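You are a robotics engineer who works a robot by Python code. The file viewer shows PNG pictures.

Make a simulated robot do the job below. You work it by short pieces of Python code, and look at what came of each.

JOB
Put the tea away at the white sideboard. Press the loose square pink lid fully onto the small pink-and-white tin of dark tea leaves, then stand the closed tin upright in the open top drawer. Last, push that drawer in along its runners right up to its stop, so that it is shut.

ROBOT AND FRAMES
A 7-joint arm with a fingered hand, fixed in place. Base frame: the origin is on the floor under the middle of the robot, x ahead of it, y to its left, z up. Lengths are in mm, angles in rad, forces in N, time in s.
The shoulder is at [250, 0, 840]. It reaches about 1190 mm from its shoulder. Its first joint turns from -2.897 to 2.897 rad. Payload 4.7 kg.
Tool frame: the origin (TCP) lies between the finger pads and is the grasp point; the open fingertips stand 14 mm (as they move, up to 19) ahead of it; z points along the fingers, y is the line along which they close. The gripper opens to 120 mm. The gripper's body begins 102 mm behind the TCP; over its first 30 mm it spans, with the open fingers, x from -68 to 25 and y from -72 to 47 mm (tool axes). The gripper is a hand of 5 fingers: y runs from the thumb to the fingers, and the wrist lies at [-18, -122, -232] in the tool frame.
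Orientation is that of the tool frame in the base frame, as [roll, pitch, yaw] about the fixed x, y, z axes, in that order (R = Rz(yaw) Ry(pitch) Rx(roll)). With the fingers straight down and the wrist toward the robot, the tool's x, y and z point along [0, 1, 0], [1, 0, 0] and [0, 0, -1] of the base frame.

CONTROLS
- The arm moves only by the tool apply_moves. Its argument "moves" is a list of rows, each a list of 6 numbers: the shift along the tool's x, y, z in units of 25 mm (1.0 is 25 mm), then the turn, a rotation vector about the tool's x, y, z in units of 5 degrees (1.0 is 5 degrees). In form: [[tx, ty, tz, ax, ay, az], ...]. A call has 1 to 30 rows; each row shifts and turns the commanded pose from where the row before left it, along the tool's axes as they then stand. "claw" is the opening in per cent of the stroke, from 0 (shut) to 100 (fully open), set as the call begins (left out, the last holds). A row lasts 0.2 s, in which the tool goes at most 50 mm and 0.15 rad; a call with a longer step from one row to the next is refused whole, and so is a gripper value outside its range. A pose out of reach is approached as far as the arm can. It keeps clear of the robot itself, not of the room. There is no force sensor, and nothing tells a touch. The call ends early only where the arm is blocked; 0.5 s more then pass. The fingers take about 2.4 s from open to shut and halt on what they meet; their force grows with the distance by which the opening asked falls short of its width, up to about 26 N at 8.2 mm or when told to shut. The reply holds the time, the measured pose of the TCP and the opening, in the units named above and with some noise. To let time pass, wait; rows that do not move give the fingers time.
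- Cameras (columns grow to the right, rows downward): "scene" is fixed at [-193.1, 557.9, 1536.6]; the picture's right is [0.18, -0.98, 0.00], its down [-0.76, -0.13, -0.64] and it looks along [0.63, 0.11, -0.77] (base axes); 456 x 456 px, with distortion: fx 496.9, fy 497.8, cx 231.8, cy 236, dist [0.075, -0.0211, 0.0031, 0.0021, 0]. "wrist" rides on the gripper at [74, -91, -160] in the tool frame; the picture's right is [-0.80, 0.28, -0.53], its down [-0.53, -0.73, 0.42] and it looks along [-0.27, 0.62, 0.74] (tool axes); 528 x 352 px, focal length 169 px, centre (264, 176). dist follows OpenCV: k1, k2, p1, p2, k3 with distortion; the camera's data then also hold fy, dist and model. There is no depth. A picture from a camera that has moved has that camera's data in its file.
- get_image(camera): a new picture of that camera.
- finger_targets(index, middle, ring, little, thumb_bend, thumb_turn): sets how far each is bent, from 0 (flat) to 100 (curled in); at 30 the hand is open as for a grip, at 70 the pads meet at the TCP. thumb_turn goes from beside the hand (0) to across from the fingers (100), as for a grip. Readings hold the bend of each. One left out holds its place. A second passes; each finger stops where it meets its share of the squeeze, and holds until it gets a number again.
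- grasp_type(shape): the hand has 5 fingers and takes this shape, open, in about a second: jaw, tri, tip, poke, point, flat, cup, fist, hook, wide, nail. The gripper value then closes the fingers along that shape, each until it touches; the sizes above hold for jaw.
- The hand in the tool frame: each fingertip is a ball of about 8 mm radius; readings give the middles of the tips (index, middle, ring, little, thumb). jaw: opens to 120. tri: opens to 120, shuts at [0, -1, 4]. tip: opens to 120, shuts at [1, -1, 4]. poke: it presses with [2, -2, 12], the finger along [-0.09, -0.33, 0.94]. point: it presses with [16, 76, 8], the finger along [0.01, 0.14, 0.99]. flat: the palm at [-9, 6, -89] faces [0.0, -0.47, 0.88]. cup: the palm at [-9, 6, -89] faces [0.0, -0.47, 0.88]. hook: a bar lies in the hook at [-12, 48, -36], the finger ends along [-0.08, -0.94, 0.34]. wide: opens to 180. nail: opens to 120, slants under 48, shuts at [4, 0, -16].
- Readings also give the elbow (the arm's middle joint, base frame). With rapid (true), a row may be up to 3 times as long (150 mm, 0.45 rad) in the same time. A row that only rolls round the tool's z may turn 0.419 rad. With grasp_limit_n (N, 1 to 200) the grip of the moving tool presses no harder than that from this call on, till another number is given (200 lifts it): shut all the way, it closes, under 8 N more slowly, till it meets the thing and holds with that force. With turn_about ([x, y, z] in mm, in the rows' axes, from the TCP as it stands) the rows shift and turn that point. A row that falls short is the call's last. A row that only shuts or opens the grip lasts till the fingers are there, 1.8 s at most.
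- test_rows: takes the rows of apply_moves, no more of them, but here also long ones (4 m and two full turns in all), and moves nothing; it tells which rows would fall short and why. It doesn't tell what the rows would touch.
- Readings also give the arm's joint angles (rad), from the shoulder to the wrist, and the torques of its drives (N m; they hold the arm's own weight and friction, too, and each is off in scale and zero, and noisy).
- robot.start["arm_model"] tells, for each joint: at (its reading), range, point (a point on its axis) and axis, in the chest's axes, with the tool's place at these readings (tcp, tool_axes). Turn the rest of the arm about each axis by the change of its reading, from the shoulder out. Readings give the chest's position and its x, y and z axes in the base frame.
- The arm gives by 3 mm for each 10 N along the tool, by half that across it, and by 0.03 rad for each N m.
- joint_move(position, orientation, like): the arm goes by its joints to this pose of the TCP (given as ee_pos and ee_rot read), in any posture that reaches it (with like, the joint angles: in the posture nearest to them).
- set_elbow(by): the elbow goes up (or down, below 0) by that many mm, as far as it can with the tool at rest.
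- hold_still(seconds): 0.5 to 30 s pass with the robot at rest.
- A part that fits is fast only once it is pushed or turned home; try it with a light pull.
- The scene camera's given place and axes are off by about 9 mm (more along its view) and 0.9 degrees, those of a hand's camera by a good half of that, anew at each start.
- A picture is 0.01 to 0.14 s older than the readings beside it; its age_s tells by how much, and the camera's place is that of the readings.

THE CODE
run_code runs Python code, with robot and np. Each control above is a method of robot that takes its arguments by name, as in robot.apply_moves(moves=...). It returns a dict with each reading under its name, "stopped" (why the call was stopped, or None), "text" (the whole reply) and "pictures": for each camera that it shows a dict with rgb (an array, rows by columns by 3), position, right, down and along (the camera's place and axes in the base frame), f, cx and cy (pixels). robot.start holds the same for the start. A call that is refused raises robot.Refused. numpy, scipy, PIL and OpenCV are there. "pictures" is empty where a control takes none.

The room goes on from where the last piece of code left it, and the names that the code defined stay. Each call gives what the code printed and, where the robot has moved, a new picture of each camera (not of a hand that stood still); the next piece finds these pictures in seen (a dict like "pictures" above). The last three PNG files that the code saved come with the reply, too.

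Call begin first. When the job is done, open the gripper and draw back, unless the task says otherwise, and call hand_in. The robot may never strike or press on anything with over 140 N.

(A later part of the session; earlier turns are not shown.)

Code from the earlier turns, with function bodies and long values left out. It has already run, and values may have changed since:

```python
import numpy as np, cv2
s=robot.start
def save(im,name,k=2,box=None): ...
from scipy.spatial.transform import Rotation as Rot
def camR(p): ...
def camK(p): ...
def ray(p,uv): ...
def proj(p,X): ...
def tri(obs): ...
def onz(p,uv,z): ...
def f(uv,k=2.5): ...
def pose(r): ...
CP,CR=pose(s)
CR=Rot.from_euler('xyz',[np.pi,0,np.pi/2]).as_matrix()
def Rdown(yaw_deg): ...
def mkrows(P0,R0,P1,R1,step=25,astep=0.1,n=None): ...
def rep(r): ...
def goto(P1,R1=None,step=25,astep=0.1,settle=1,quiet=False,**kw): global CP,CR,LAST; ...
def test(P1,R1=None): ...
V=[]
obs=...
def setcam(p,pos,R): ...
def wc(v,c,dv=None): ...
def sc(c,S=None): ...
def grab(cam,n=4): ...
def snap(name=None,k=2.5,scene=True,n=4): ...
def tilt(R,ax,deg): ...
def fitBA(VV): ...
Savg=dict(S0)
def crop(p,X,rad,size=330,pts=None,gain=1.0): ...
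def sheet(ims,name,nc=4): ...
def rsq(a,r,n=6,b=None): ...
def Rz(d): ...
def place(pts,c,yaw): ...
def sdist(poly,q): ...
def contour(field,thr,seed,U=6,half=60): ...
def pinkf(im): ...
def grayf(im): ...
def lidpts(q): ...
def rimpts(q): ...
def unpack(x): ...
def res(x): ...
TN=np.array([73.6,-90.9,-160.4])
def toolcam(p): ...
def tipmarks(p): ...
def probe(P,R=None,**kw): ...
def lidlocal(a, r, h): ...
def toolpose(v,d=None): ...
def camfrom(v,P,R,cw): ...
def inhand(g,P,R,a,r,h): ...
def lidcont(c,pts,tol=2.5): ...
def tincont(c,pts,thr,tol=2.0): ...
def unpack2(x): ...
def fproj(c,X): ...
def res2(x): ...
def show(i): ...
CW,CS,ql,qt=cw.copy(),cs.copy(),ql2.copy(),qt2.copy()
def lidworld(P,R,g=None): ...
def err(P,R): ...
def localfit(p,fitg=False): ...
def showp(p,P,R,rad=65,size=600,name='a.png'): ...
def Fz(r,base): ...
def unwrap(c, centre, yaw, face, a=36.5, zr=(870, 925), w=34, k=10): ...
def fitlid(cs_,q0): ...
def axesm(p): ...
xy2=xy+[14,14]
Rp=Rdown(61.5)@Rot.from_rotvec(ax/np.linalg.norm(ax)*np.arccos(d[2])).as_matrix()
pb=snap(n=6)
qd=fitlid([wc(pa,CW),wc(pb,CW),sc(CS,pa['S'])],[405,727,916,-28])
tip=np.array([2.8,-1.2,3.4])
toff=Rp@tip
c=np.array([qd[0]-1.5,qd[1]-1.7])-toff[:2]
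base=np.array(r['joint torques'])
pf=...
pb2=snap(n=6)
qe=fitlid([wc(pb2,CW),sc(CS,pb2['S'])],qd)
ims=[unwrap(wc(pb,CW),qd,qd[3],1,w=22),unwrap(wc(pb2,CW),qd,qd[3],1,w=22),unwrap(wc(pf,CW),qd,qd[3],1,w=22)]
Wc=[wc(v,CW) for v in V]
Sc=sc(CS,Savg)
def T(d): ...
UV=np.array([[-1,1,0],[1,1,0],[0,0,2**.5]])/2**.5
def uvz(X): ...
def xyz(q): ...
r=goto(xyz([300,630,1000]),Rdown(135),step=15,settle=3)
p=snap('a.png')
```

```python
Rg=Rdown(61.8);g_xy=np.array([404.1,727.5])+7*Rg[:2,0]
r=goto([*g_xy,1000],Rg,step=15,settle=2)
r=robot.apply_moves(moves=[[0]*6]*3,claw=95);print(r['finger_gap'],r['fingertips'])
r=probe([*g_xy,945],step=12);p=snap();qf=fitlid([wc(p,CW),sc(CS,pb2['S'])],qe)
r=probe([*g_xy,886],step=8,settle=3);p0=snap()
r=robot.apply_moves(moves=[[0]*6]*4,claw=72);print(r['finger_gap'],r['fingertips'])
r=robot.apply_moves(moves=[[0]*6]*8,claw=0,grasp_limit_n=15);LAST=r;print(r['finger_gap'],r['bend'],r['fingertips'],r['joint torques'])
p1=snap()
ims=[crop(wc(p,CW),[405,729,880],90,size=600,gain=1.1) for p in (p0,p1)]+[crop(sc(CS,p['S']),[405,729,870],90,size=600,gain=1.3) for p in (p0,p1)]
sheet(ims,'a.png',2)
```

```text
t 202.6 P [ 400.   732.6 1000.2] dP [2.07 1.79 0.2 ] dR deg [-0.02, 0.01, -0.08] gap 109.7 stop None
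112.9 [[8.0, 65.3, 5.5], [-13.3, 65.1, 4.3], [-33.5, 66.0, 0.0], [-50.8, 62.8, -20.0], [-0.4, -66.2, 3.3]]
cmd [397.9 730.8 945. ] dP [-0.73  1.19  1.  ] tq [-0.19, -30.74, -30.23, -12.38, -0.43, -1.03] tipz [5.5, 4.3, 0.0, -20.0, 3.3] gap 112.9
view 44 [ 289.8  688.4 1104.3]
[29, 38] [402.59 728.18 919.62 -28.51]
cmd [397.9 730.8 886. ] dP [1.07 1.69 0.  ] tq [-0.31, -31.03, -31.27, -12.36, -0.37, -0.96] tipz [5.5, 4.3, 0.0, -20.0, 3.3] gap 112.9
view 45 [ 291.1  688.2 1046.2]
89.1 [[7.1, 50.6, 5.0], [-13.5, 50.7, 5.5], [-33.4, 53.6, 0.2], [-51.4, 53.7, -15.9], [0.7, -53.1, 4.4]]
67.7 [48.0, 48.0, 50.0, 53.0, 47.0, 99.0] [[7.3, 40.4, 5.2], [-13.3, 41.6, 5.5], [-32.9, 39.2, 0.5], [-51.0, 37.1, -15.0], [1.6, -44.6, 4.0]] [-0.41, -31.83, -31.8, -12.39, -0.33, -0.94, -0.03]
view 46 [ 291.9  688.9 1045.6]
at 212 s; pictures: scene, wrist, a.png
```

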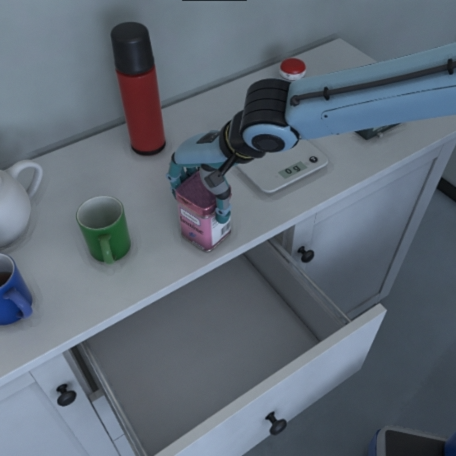

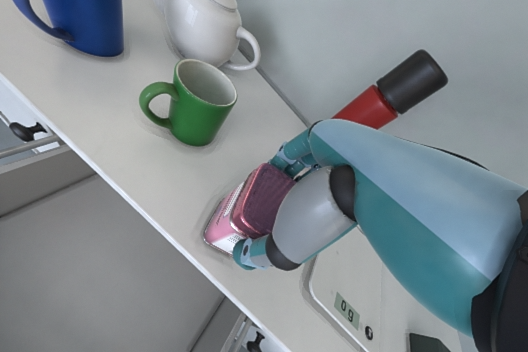

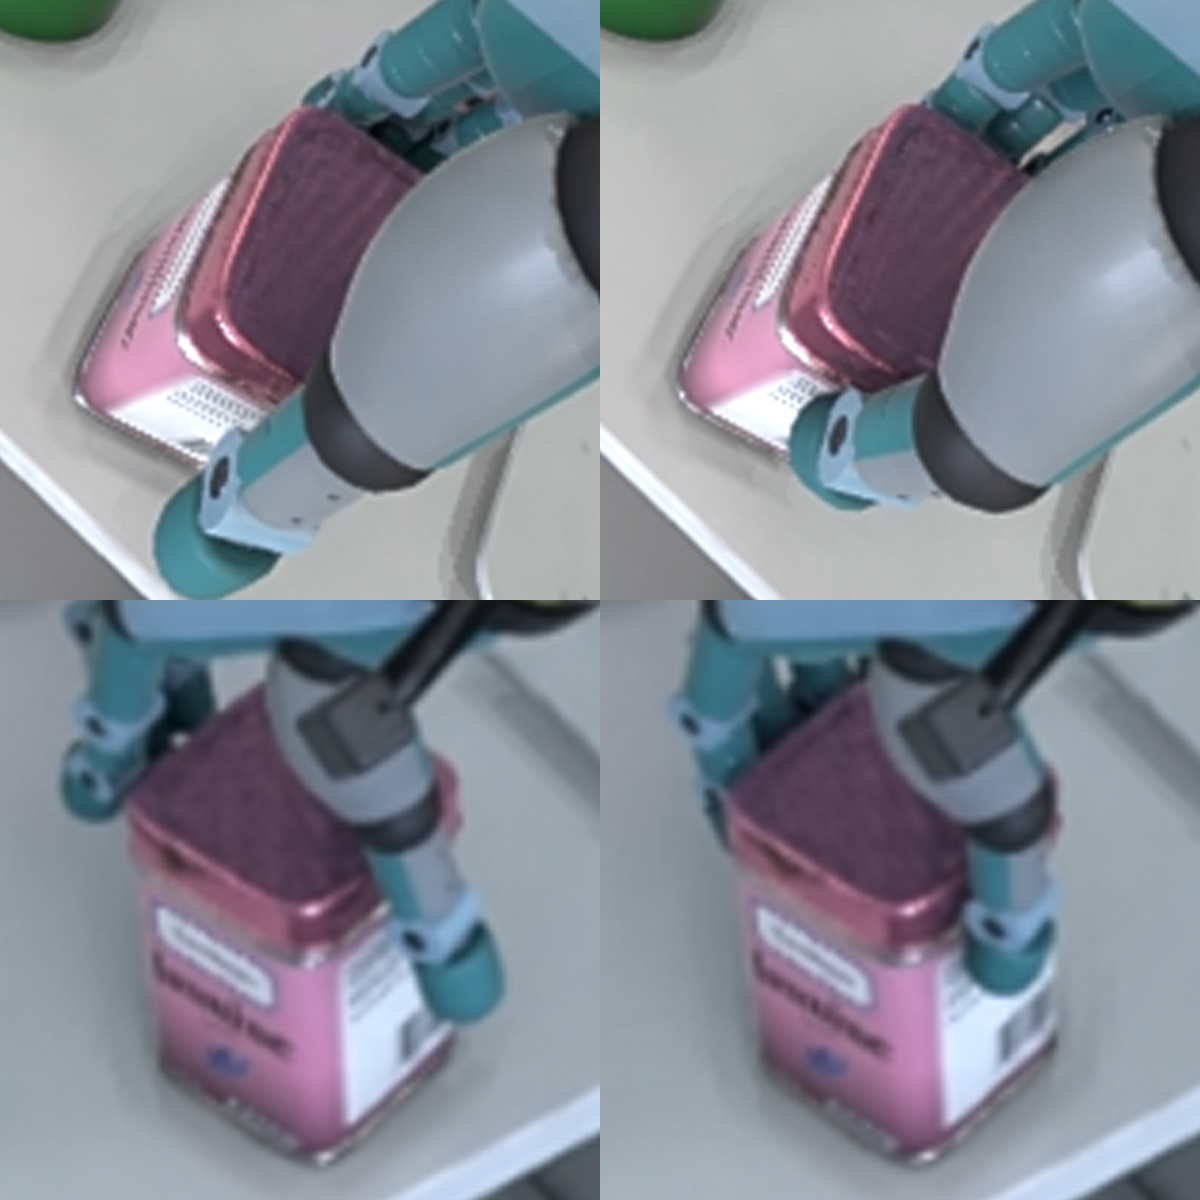

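```python
r=probe([*g_xy,900],step=4);print(r['fingertips'])
r=probe([*g_xy,925],step=8)
r=probe(xyz([285,640,925]),step=12)
r=goto(xyz([298,620,925]),Rdown(135),step=12,astep=0.07,settle=3);print(r['finger_gap'],r['fingertips'],r['joint torques']);p=snap()
P,R=toolcam(p)
sheet([crop(wc(p,CW),P-[0,0,20],130,size=600,gain=1.1),crop(sc(CS,p['S']),P-[0,0,20],130,size=600,gain=1.3)],'a.png',2)
```

```text
cmd [397.9 730.8 900. ] dP [ 0.07 -0.01 -0.1 ] tq [-0.12, -32.26, -33.65, -13.71, -0.33, -1.08] tipz [5.2, 5.5, 0.1, -15.0, 3.7] gap 67.6
[[7.3, 40.4, 5.2], [-13.3, 41.6, 5.5], [-33.5, 38.9, 0.1], [-51.0, 37.1, -15.0], [0.1, -45.1, 3.7]]
cmd [397.9 730.8 925. ] dP [-0.13  0.89 -0.3 ] tq [-0.06, -31.83, -33.51, -13.91, -0.36, -1.14] tipz [5.2, 5.5, 0.1, -15.0, 3.7] gap 67.6
cmd [251.  654.1 925. ] dP [ 0.98  1.13 -0.7 ] tq [-0.71, -26.5, -28.94, -13.79, -0.63, -0.76] tipz [5.2, 5.5, 0.1, -15.0, 3.7] gap 67.6
t 222.4 P [226.8 652.  925.1] dP [-0.89  2.88  0.1 ] dR deg [0.27, 0.1, -0.22] gap 67.2 stop None
67.2 [[7.3, 40.4, 5.2], [-13.3, 41.6, 5.5], [-33.5, 38.9, 0.1], [-51.0, 37.1, -15.0], [0.1, -45.1, 3.7]] [-0.32, -28.52, -30.27, -13.07, 0.96, -0.35, 0.01]
view 47 [ 241.2  535.  1083.3]
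at 222 s; pictures: scene, wrist, a.png
```

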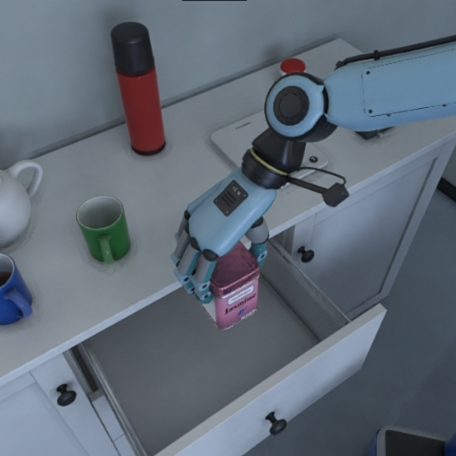

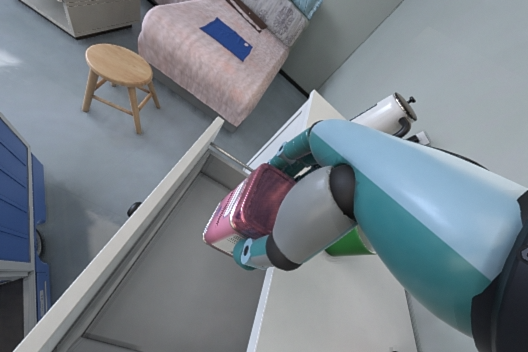

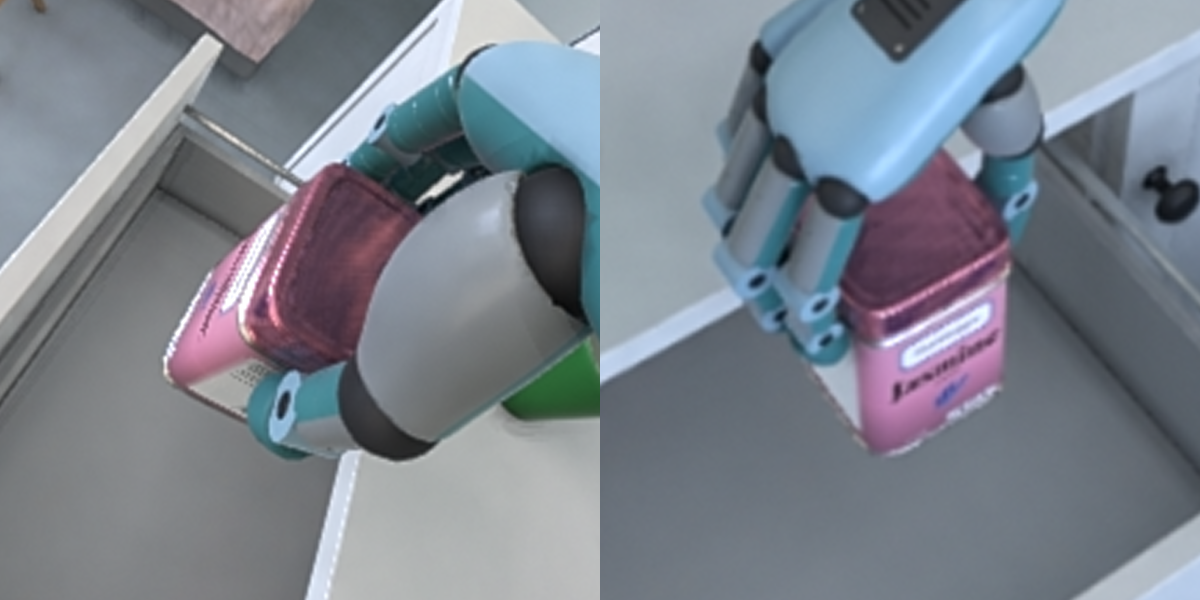

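```python
r=probe(xyz([298,620,780]),step=12)
r=probe(xyz([298,620,688]),step=10,settle=3);base=np.array(r['joint torques']);print(r['joint angles'],r['elbow']);p=snap('a.png',k=2)
```

```text
cmd [227.7 649.1 780. ] dP [ 1.01  1.68 -3.2 ] tq [-0.63, -30.49, -31.5, -11.6, 0.84, -0.02] tipz [5.2, 5.0, 0.1, -15.0, 3.7] gap 67.1
cmd [227.7 649.1 688. ] dP [ 0.71  1.48 -1.4 ] tq [-0.14, -32.18, -31.98, -10.11, 0.57, 0.43] tipz [5.2, 5.0, 0.1, -15.0, 3.7] gap 67.1
[-1.436, 0.37, 0.318, 1.775, 1.15, 0.553, -1.892] [288.5, 271.6, 1226.7]
view 48 [241.1 534.  846.9]
at 228 s; pictures: scene, wrist, a.png
```

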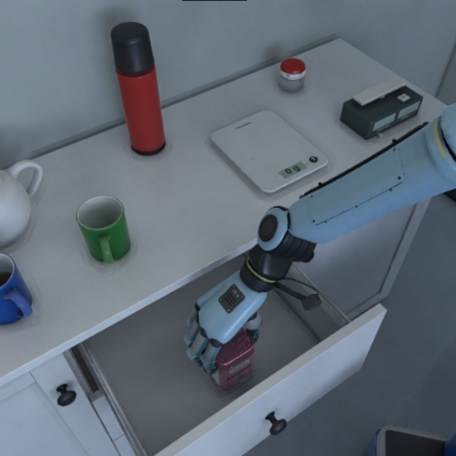

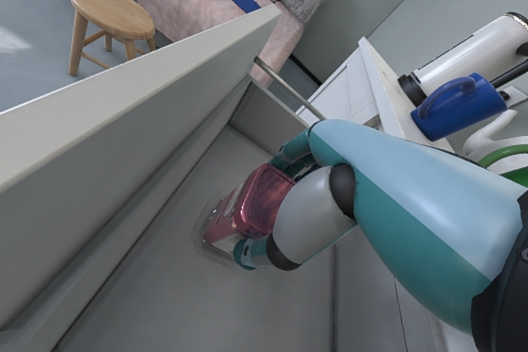

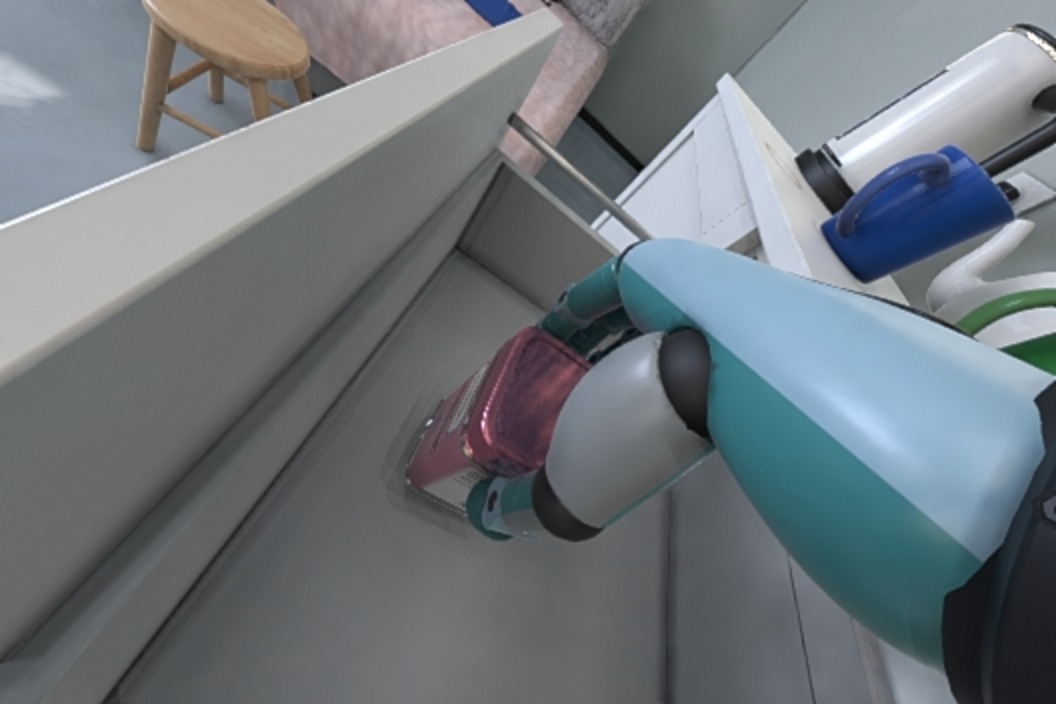

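```python
for z in (678,672,668,666,664,662,660,658,656):
    r=probe(xyz([298,620,z]),step=3);d=np.array(r['joint torques'])-base;F=(d[1]+d[2])/2/0.65;print('   F~',round(F,1))
    if F>3.5: break
p=snap()
P,R=toolcam(p)
sheet([crop(wc(p,CW),P-[0,0,20],110,size=600,gain=1.4),crop(sc(CS,p['S']),P-[0,0,20],130,size=600,gain=1.6)],'a.png',2)
```

```text
cmd [227.7 649.1 678. ] dP [-0.59  3.48 -1.6 ] tq [-0.63, -32.6, -32.09, -10.07, 0.55, 0.35] tipz [5.2, 5.0, 0.1, -15.0, 3.7] gap 67.1
   F~ -0.4
cmd [227.7 649.1 672. ] dP [ 0.91  2.38 -0.3 ] tq [-0.34, -33.2, -31.47, -9.68, 0.65, 0.41] tipz [5.2, 5.0, 0.1, -15.0, 3.5] gap 67.1
   F~ -0.4
cmd [227.7 649.1 668. ] dP [ 1.21  2.48 -0.3 ] tq [-0.35, -32.74, -31.27, -9.87, 0.66, 0.4] tipz [5.2, 5.0, 0.1, -15.0, 4.1] gap 67.1
   F~ 0.1
cmd [227.7 649.1 666. ] dP [ 1.61  3.98 -0.4 ] tq [-0.36, -33.01, -31.23, -9.73, 0.63, 0.42] tipz [5.2, 5.0, 0.1, -15.0, 4.1] gap 67.1
   F~ -0.1
cmd [227.7 649.1 664. ] dP [ 0.51  1.38 -0.4 ] tq [-0.32, -32.85, -31.27, -9.72, 0.59, 0.43] tipz [5.2, 4.1, 0.9, -15.0, 4.4] gap 67.2
   F~ 0.0
cmd [227.7 649.1 662. ] dP [1.01 2.78 0.9 ] tq [-0.15, -31.23, -29.45, -8.92, 0.44, 0.28] tipz [5.2, 4.1, -0.4, -15.0, 4.4] gap 67.2
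   F~ 2.7
cmd [227.7 649.1 660. ] dP [1.11 2.98 2.5 ] tq [-0.26, -29.15, -27.09, -8.2, 0.43, 0.12] tipz [5.2, 4.1, -0.4, -15.0, 2.3] gap 67.1
   F~ 6.1
view 49 [241.1 534.7 820.2]
at 235 s; pictures: scene, wrist, a.png
```

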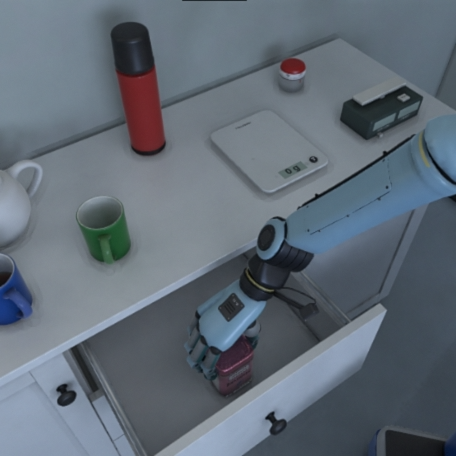

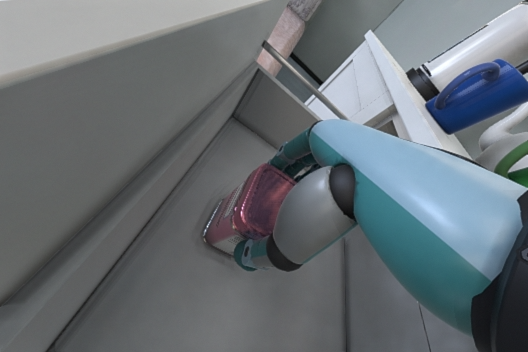

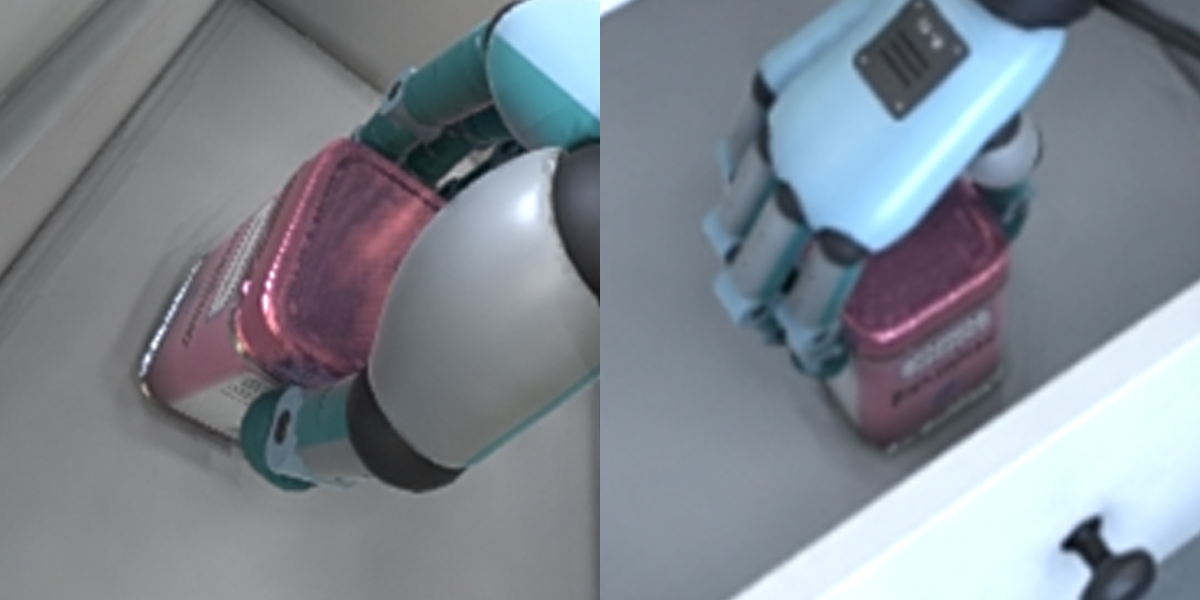

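```python
r=probe(xyz([298,620,661.5]),step=3)
r=robot.apply_moves(moves=[[0]*6]*8,claw=92,grasp_limit_n=200);print(r['finger_gap'],r['fingertips'])
r=probe(xyz([298,620,730]),step=7);p0=snap()
r=probe(xyz([298,620,880]),step=15,settle=3);p=snap('b.png',k=2)
c0=xyz([298,627,640])
sheet([crop(wc(p0,CW),c0,110,size=600,gain=1.4),crop(sc(CS,p['S']),c0,130,size=600,gain=1.6)],'a.png',2)
```

```text
cmd [227.7 649.1 661.5] dP [1.11 3.08 1.2 ] tq [-0.3, -29.92, -29.39, -8.68, 0.38, 0.2] tipz [5.2, 4.1, -0.4, -15.0, 2.9] gap 67.0
110.5 [[8.2, 63.7, 4.3], [-12.6, 63.7, 4.5], [-33.1, 63.6, 1.4], [-51.1, 63.3, -20.0], [-0.1, -65.7, 2.3]]
cmd [227.7 649.1 730. ] dP [-0.09  1.18 -0.7 ] tq [-0.16, -30.13, -29.45, -9.6, 0.5, 0.2] tipz [4.3, 4.5, 1.4, -20.0, 2.3] gap 110.5
view 50 [240.9 534.1 888.9]
cmd [227.7 649.1 880. ] dP [-0.19  1.78 -1.4 ] tq [-0.37, -26.81, -28.45, -11.82, 0.71, -0.18] tipz [4.3, 4.5, 1.4, -20.0, 2.3] gap 110.5
view 51 [ 239.5  534.8 1037.8]
at 244 s; pictures: scene, wrist, b.png, a.png
```

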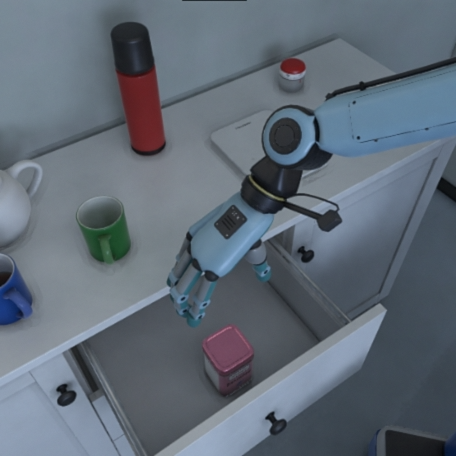

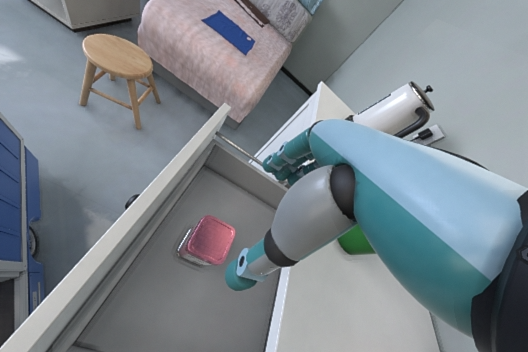

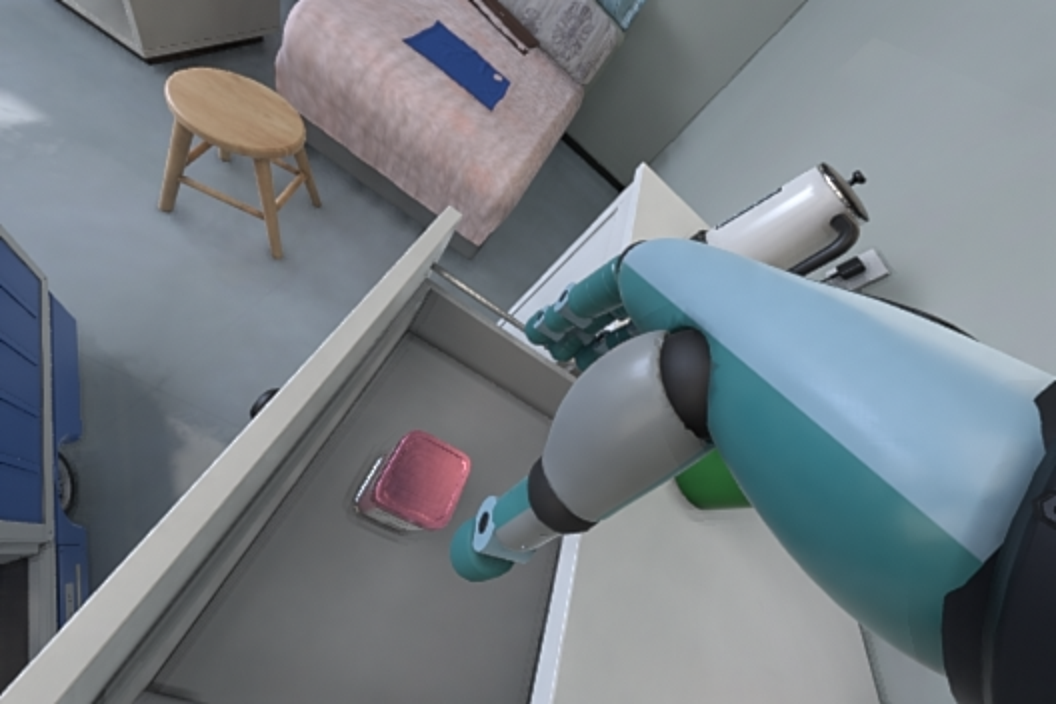

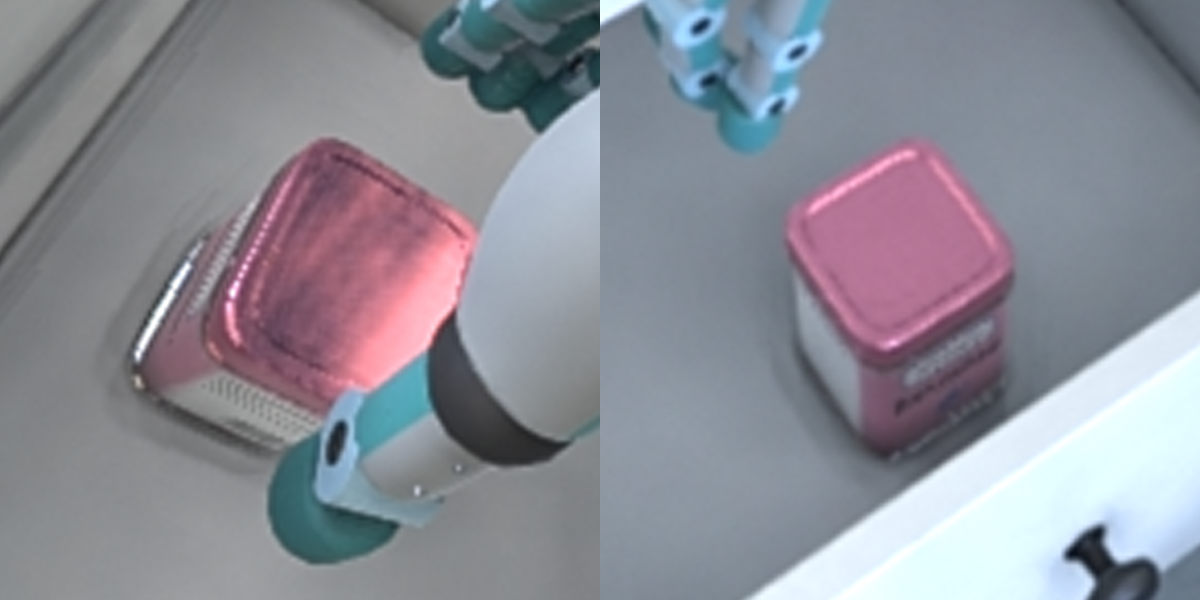

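```python
qg=fitlid([wc(V[51],CW),wc(V[50],CW),sc(CS,V[51]['S'])],[*xyz([298,628,0])[:2],693.5,45]);print(uvz(qg[:3]))
Rrel=Rdown(61.5).T@Rp
uh,vh,zh=UV
def Rpush(roll,pitch):
    dd=vh*np.cos(np.radians(pitch))-zh*np.sin(np.radians(pitch));dn=np.cross(uh,dd)
    if dn[2]>0: dn=-dn
    y=uh*np.cos(np.radians(roll))+dn*np.sin(np.radians(roll))
    return np.stack([np.cross(y,dd),y,dd],1)@Rrel
def testpath(pts):
    rows=[];P,R=CP,CR
    for P1,R1,n in pts:
        rows+=mkrows(P,R,P1,R1,n=n);P,R=np.array(P1),R1
    return robot.test_rows(moves=rows)['text'].split('\n')[0]
for pitch in (10,25):
  for roll in (0,30,60,90):
    Rq=Rpush(roll,pitch)
    print(pitch,roll,'wrist',uvz(Rq@np.array([-18,-122,-232])).round(),'cam',uvz(Rq@TN).round(),testpath([(xyz([298,440,900]),CR,3),(xyz([298,440,900]),Rq,8),(xyz([298,440,725]),Rq,4),(xyz([298,760,725]),Rq,8)]))
```

```text
[58, 37, 50] [235.66 655.3  691.86  45.14]
[296.73 630.01 691.86]
10 0 wrist [-191. -167.   67.] cam [-140. -136.  -37.] every row is in reach
10 30 wrist [-147. -151.  156.] cam [-151. -122.   40.] would fall short: row 18, 19, 20, 21, 22, 23 (row 18: joint 3, 5 at its end (1 is at the shoulder); short by 12.0 mm and 0.017 rad; another posture of the arm reaches the last pose)
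10 60 wrist [ -64. -141.  212.] cam [-122. -110.  112.] every row is in reach
10 90 wrist [  37. -140.  219.] cam [ -60. -101.  160.] every row is in reach
25 0 wrist [-191. -144.  108.] cam [-140. -141.   -1.] every row is in reach
25 30 wrist [-147. -106.  190.] cam [-151. -108.   70.] every row is in reach
25 60 wrist [-64. -82. 241.] cam [-122.  -77.  136.] every row is in reach
25 90 wrist [ 37. -79. 248.] cam [-60. -56. 181.] every row is in reach
at 244 s; pictures: scene, wrist
```

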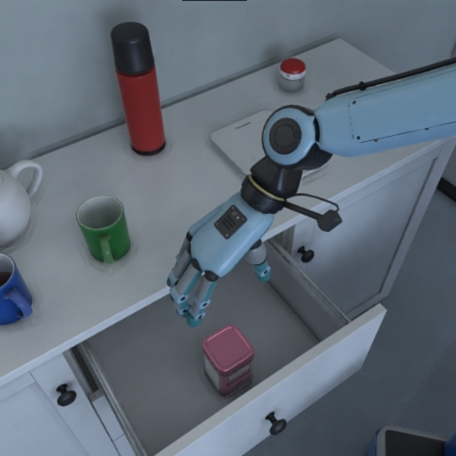

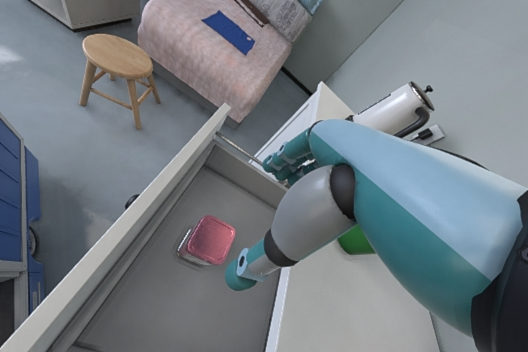

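```python
Rq=Rpush(60,10)
r=goto(xyz([298,430,910]),step=20)
r=robot.grasp_type(shape='poke');print(r['bend'],r['fingertips'])
r=robot.finger_targets(thumb_bend=35,thumb_turn=20);print(r['bend'],r['fingertips'])
r=goto(xyz([298,420,910]),Rq,astep=0.08,settle=3);print(r['joint angles'],r['elbow'],r['bend'],r['fingertips'])
p=snap('a.png',k=2)
```

```text
t 246.1 P [ 93.6 518.3 906.8] dP [ 0.26  3.53 -3.2 ] dR deg [0.27, -0.06, -0.16] gap 110.5 stop None
[68.0, 90.0, 93.0, 92.0, 100.0, 95.0] [[2.6, 6.1, 5.0], [-10.9, -3.9, -49.8], [-30.0, -7.2, -62.1], [-44.4, -9.1, -67.1], [11.1, -0.7, -44.9]]
[71.0, 93.0, 95.0, 96.0, 48.0, 76.0] [[2.1, 1.2, 3.6], [-10.6, -5.2, -55.7], [-30.7, -7.8, -65.9], [-44.6, -9.7, -74.0], [48.7, -35.2, -10.3]]
t 253.7 P [ 85.4 509.2 907.4] dP [-0.87  1.5  -2.6 ] dR deg [0.03, 0.17, -0.2] gap 123.4 stop None
[-2.112, -0.101, 0.19, 2.063, -0.607, 0.581, -1.087] [230.0, 32.7, 1324.3] [71.0, 93.0, 95.0, 96.0, 35.0, 21.0] [[2.1, 1.2, 3.6], [-10.6, -5.2, -55.7], [-30.7, -7.8, -65.9], [-44.6, -9.7, -74.0], [117.0, -40.8, -61.1]]
view 52 [  96.2  346.7 1017.8]
at 254 s; pictures: scene, wrist, a.png
```

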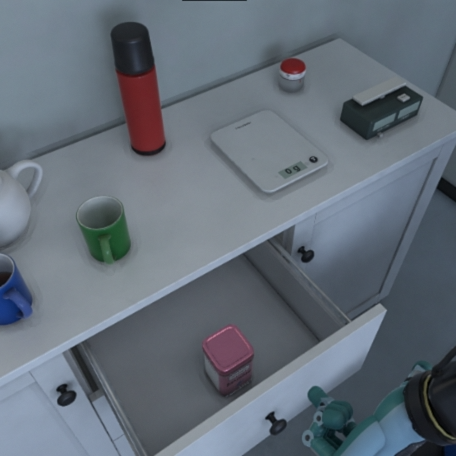

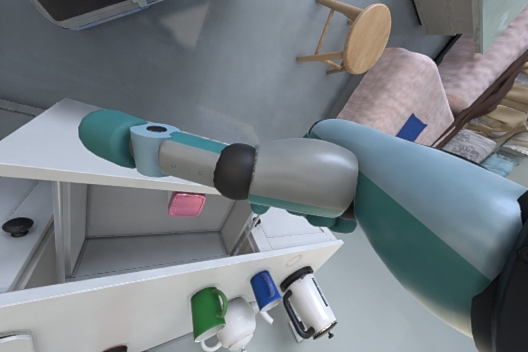

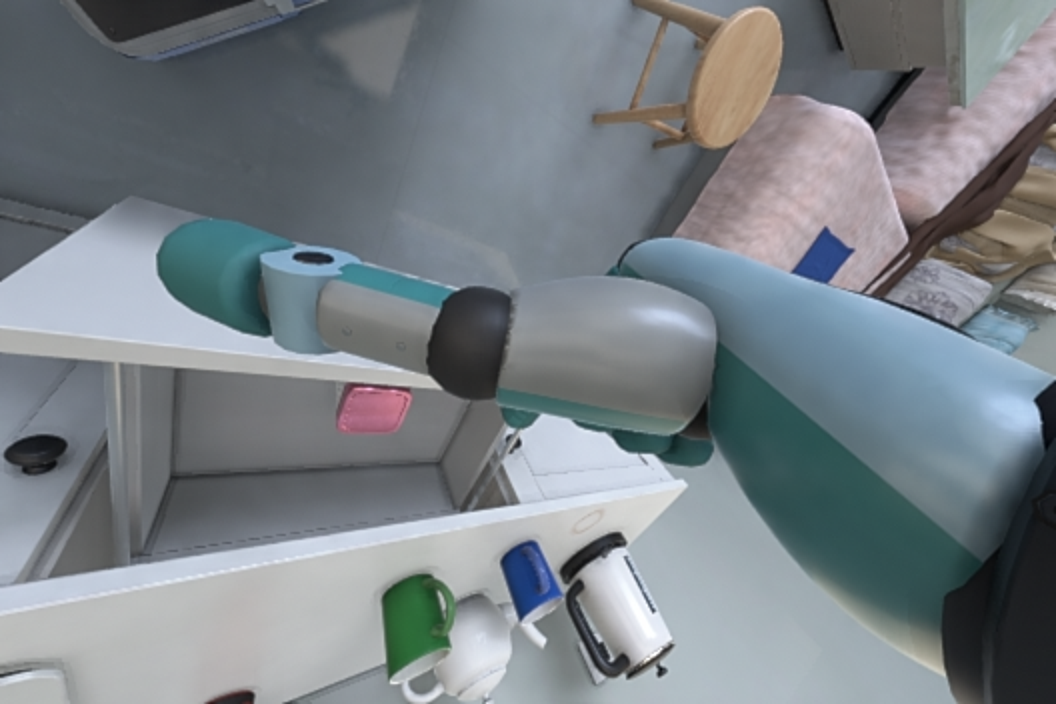

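```python
print([uvz(Rq@np.array(t)).round().tolist() for t in r['fingertips']])
r=goto(xyz([298,440,730]),step=15,settle=3);print(r['joint angles'],r['elbow'])
AM=s['arm_model']
def jac(q):
    Rr=np.eye(3);t=np.zeros(3);ax=[];pt=[]
    for i in range(7):
        a=Rr@np.array(AM['axis'][i]);p_=Rr@np.array(AM['point'][i])+t;ax.append(a);pt.append(p_)
        dR=Rot.from_rotvec(a*(q[i]-AM['at'][i])).as_matrix();Rr=dR@Rr;t=dR@(t-p_)+p_
    tcp=Rr@np.array(AM['tcp'])+t
    return np.array([np.cross(a,tcp-p_) for a,p_ in zip(ax,pt)])/1000
def push(v,step=5,settle=2):
    r=goto(xyz([298,v,730]),step=step,quiet=True,settle=settle);P,R=pose(r)
    print('v',v,'dP uvz',uvz(P-CP),'tip',r['fingertips'][0],'tipv',round(uvz(P+R@np.array(r['fingertips'][0]))[1],1),'tq',r['joint torques'][:5]);return r
r=push(475,6)
r=push(495,3)
r=push(545,5)
p=snap('a.png',k=2);save(p['S']['rgb']*1.0,'b.png',2)
```

```text
[[-1.0, 2.0, -4.0], [2.0, -44.0, 36.0], [17.0, -48.0, 52.0], [28.0, -52.0, 64.0], [-127.0, -54.0, 6.0]]
t 257.0 P [100.  524.4 727.9] dP [-0.41  2.56 -2.1 ] dR deg [0.03, 0.17, -0.2] gap 123.4 stop None
[-2.063, -0.033, 0.555, 2.018, -1.279, 0.307, -0.391] [179.2, 131.3, 1274.9]
v 475 dP uvz [ 0.26  0.6  -2.5 ] tip [2.1, 1.2, 3.6] tipv 477.8 tq [-0.25, -21.17, -26.1, -8.74, -0.33]
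v 495 dP uvz [ 0.96 -0.87 -1.8 ] tip [3.3, 1.0, 3.7] tipv 496.3 tq [0.65, -22.04, -27.7, -10.11, -0.59]
v 545 dP uvz [ 3.16 -0.6  -2.6 ] tip [2.3, 0.6, 3.7] tipv 546.9 tq [0.73, -23.91, -28.0, -10.54, -0.51]
view 53 [183.4 435.4 839.2]
at 263 s; pictures: scene, wrist, a.png, b.png
```

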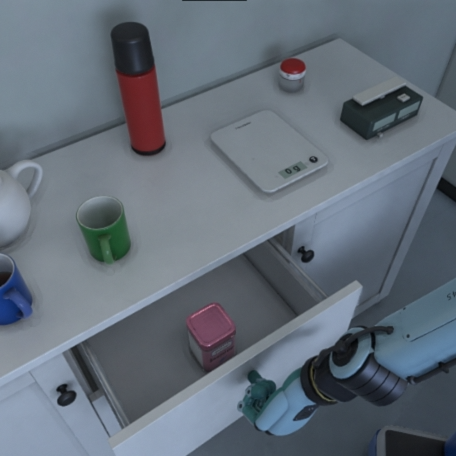

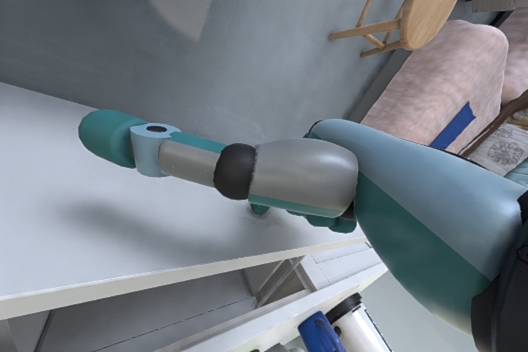

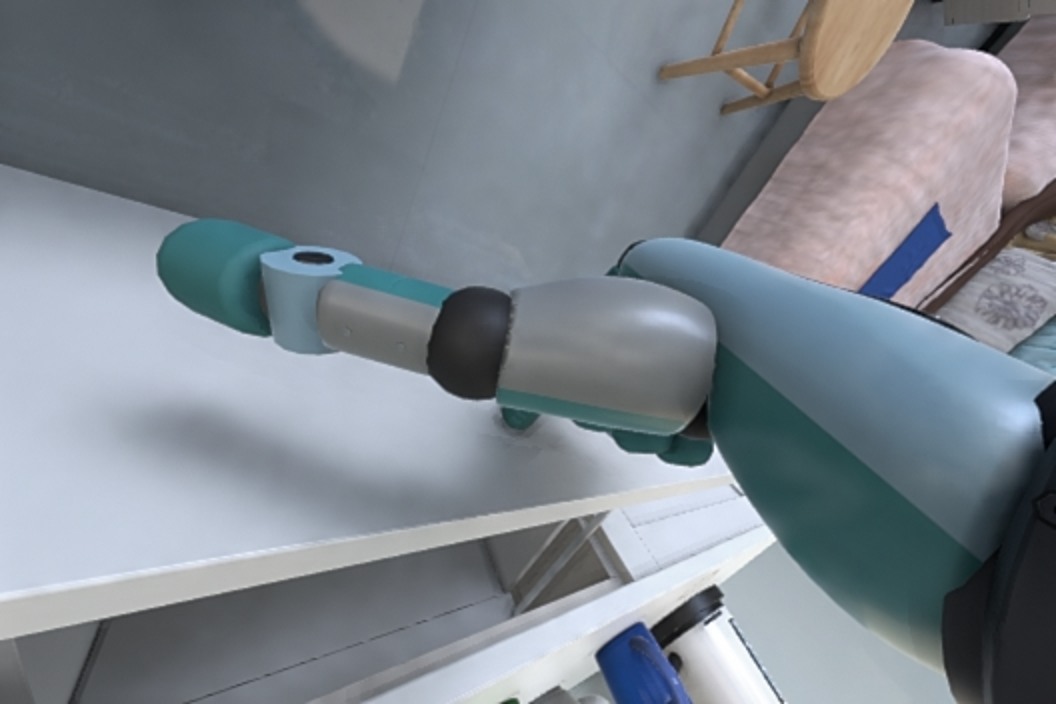

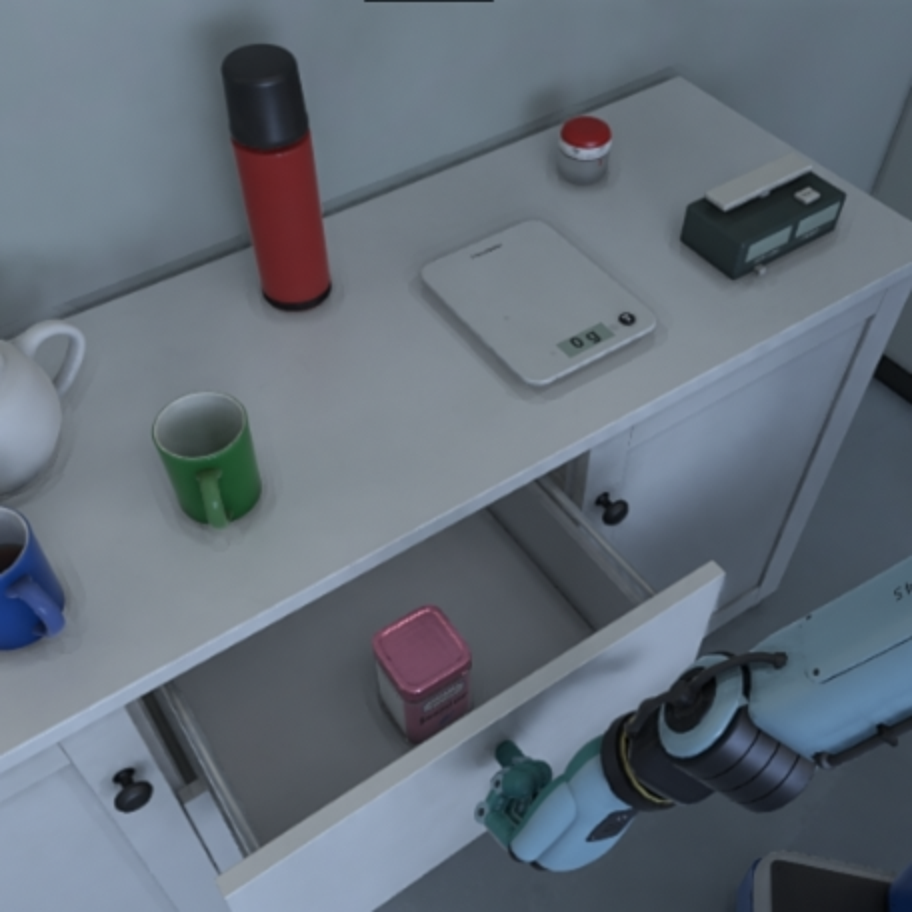

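```python
r=push(625,5);p=snap();save(p['S']['rgb'],'a.png',2)
r=push(680,5)
r=push(710,4);p=snap('c.png',k=2);save(p['S']['rgb'],'b.png',2)
```

```text
v 625 dP uvz [ 1.04 -0.84 -1.9 ] tip [2.3, 0.6, 3.7] tipv 626.7 tq [1.32, -26.16, -27.47, -9.57, -0.2]
view 54 [240.4 490.3 839. ]
v 680 dP uvz [ 2.45 -0.82 -1.2 ] tip [2.3, 0.6, 3.7] tipv 681.7 tq [1.01, -30.14, -28.05, -10.87, -0.26]
v 710 dP uvz [ 3.09 -1.2  -2.1 ] tip [2.3, 0.6, 3.7] tipv 711.3 tq [1.21, -31.38, -26.75, -10.37, -0.3]
view 55 [297.4 550.4 839.5]
at 272 s; pictures: scene, wrist, a.png, c.png, b.png
```

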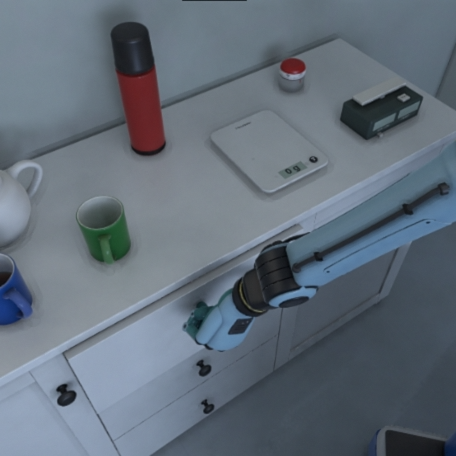

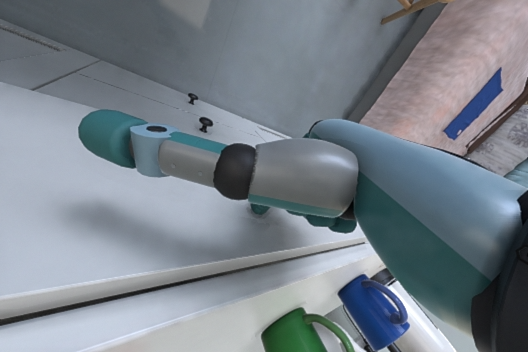

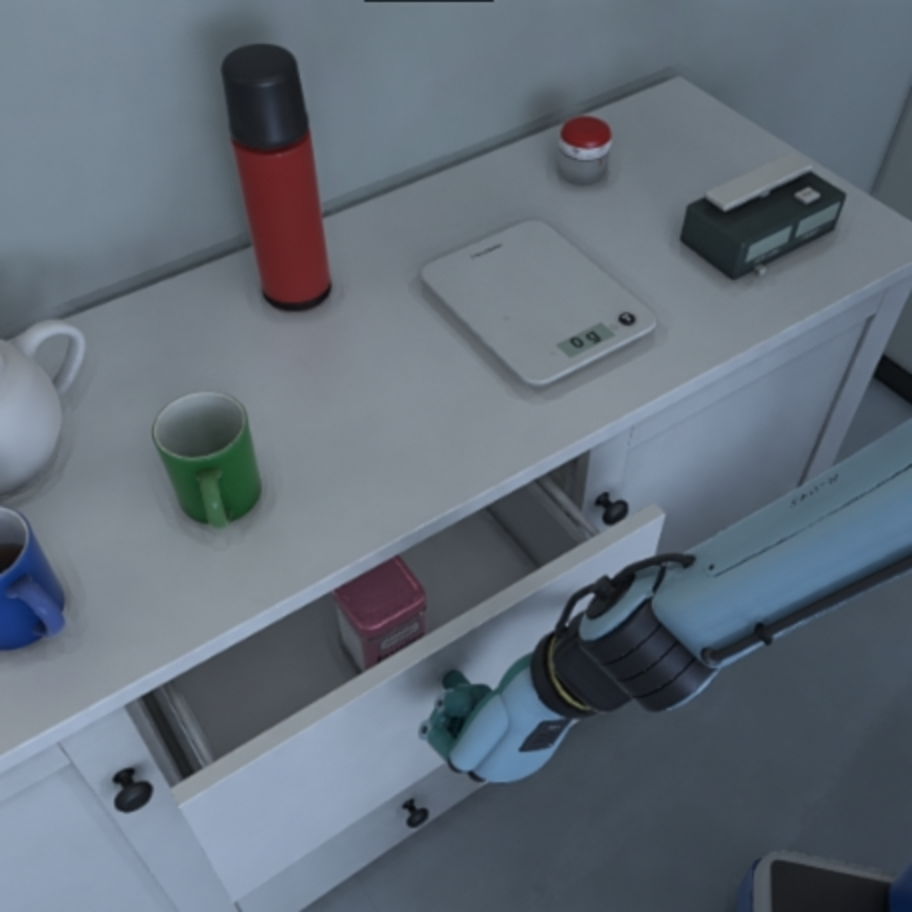

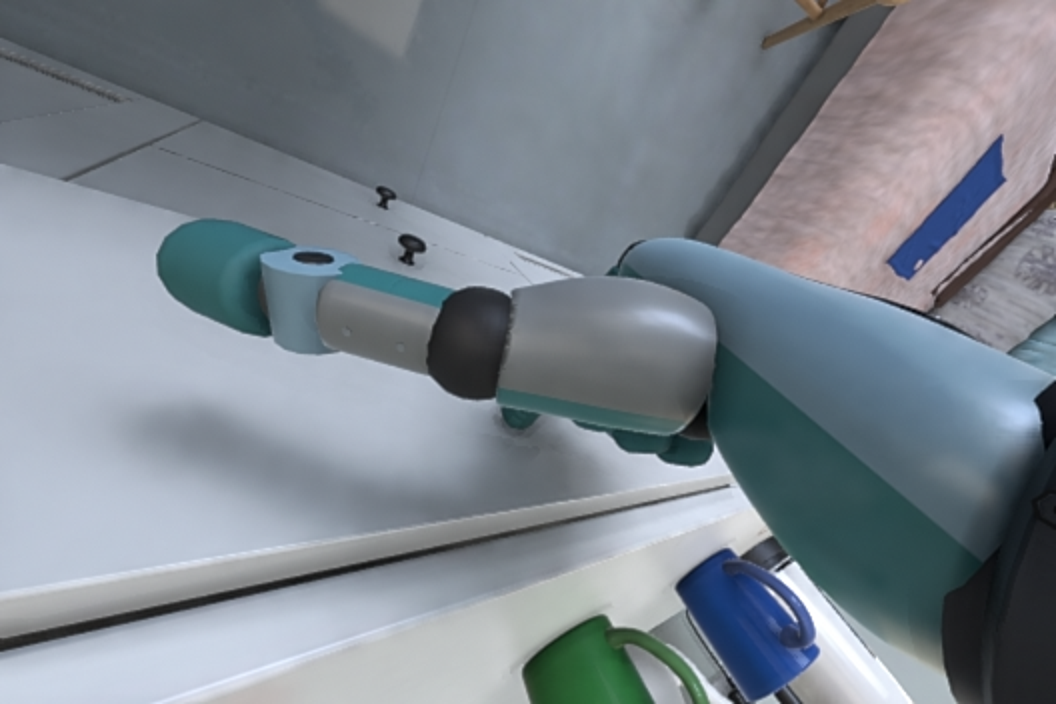

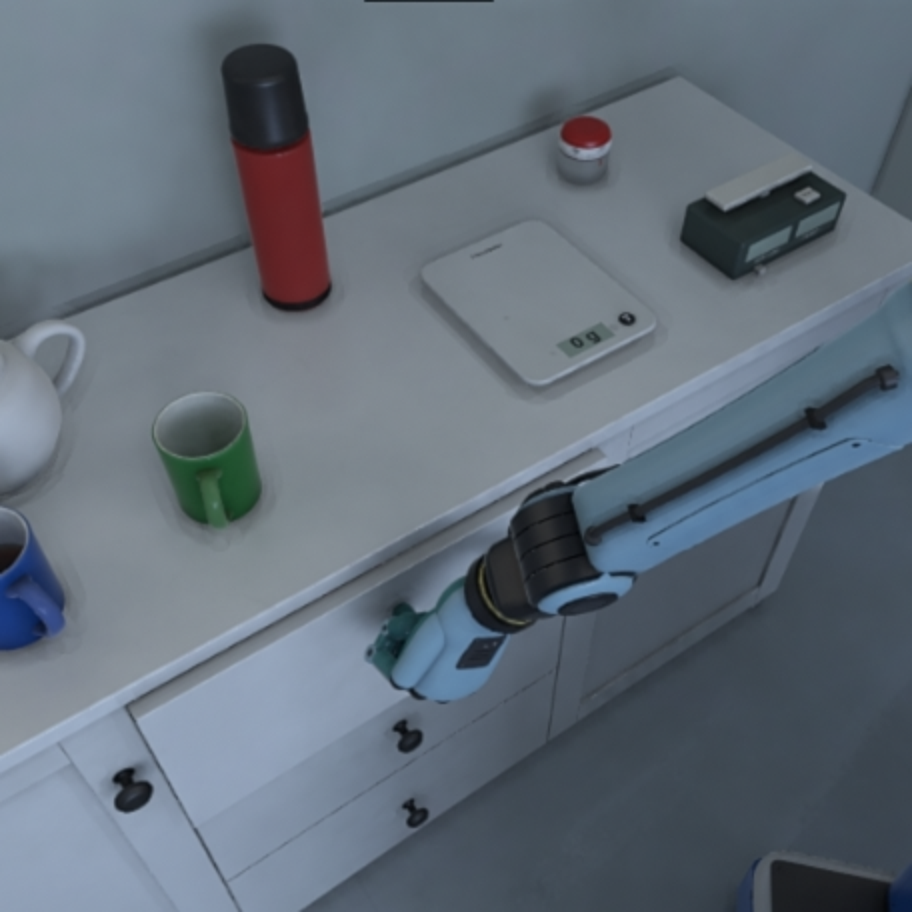

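```python
r=push(725,3)
for v in (731,735,738,741,744,747,750,753):
    r=push(v,2);P,R=pose(r)
    if uvz(P-CP)[1]<-7: break
p=snap('c.png',k=2);save(p['S']['rgb'],'b.png',2)
```

```text
v 725 dP uvz [ 1.88  0.56 -1.5 ] tip [2.3, 0.6, 3.7] tipv 728.1 tq [-0.12, -31.61, -26.13, -9.65, -0.16]
v 731 dP uvz [ 2.59 -0.91 -2.4 ] tip [2.3, 0.6, 3.7] tipv 732.6 tq [-0.41, -31.6, -26.29, -9.57, -0.09]
v 735 dP uvz [ 2.73  0.74 -1.7 ] tip [2.3, 0.6, 3.7] tipv 738.3 tq [-0.23, -32.15, -26.41, -9.48, -0.13]
v 738 dP uvz [ 2.87 -1.55 -2.3 ] tip [2.1, 2.0, 4.5] tipv 739.0 tq [0.59, -33.17, -28.43, -11.23, -0.17]
v 741 dP uvz [ 2.73 -4.27 -2.2 ] tip [2.1, 2.0, 4.5] tipv 739.3 tq [2.37, -32.47, -28.72, -12.04, -0.29]
v 744 dP uvz [ 1.95 -6.49 -1.1 ] tip [2.1, 2.0, 4.5] tipv 740.1 tq [4.34, -32.17, -30.18, -14.17, -0.52]
v 747 dP uvz [ 1.88 -9.42 -1.  ] tip [2.1, 2.0, 4.5] tipv 740.2 tq [6.08, -31.85, -31.91, -16.59, -0.73]
view 56 [320.5 571.9 841. ]
at 279 s; pictures: scene, wrist, c.png, b.png
```

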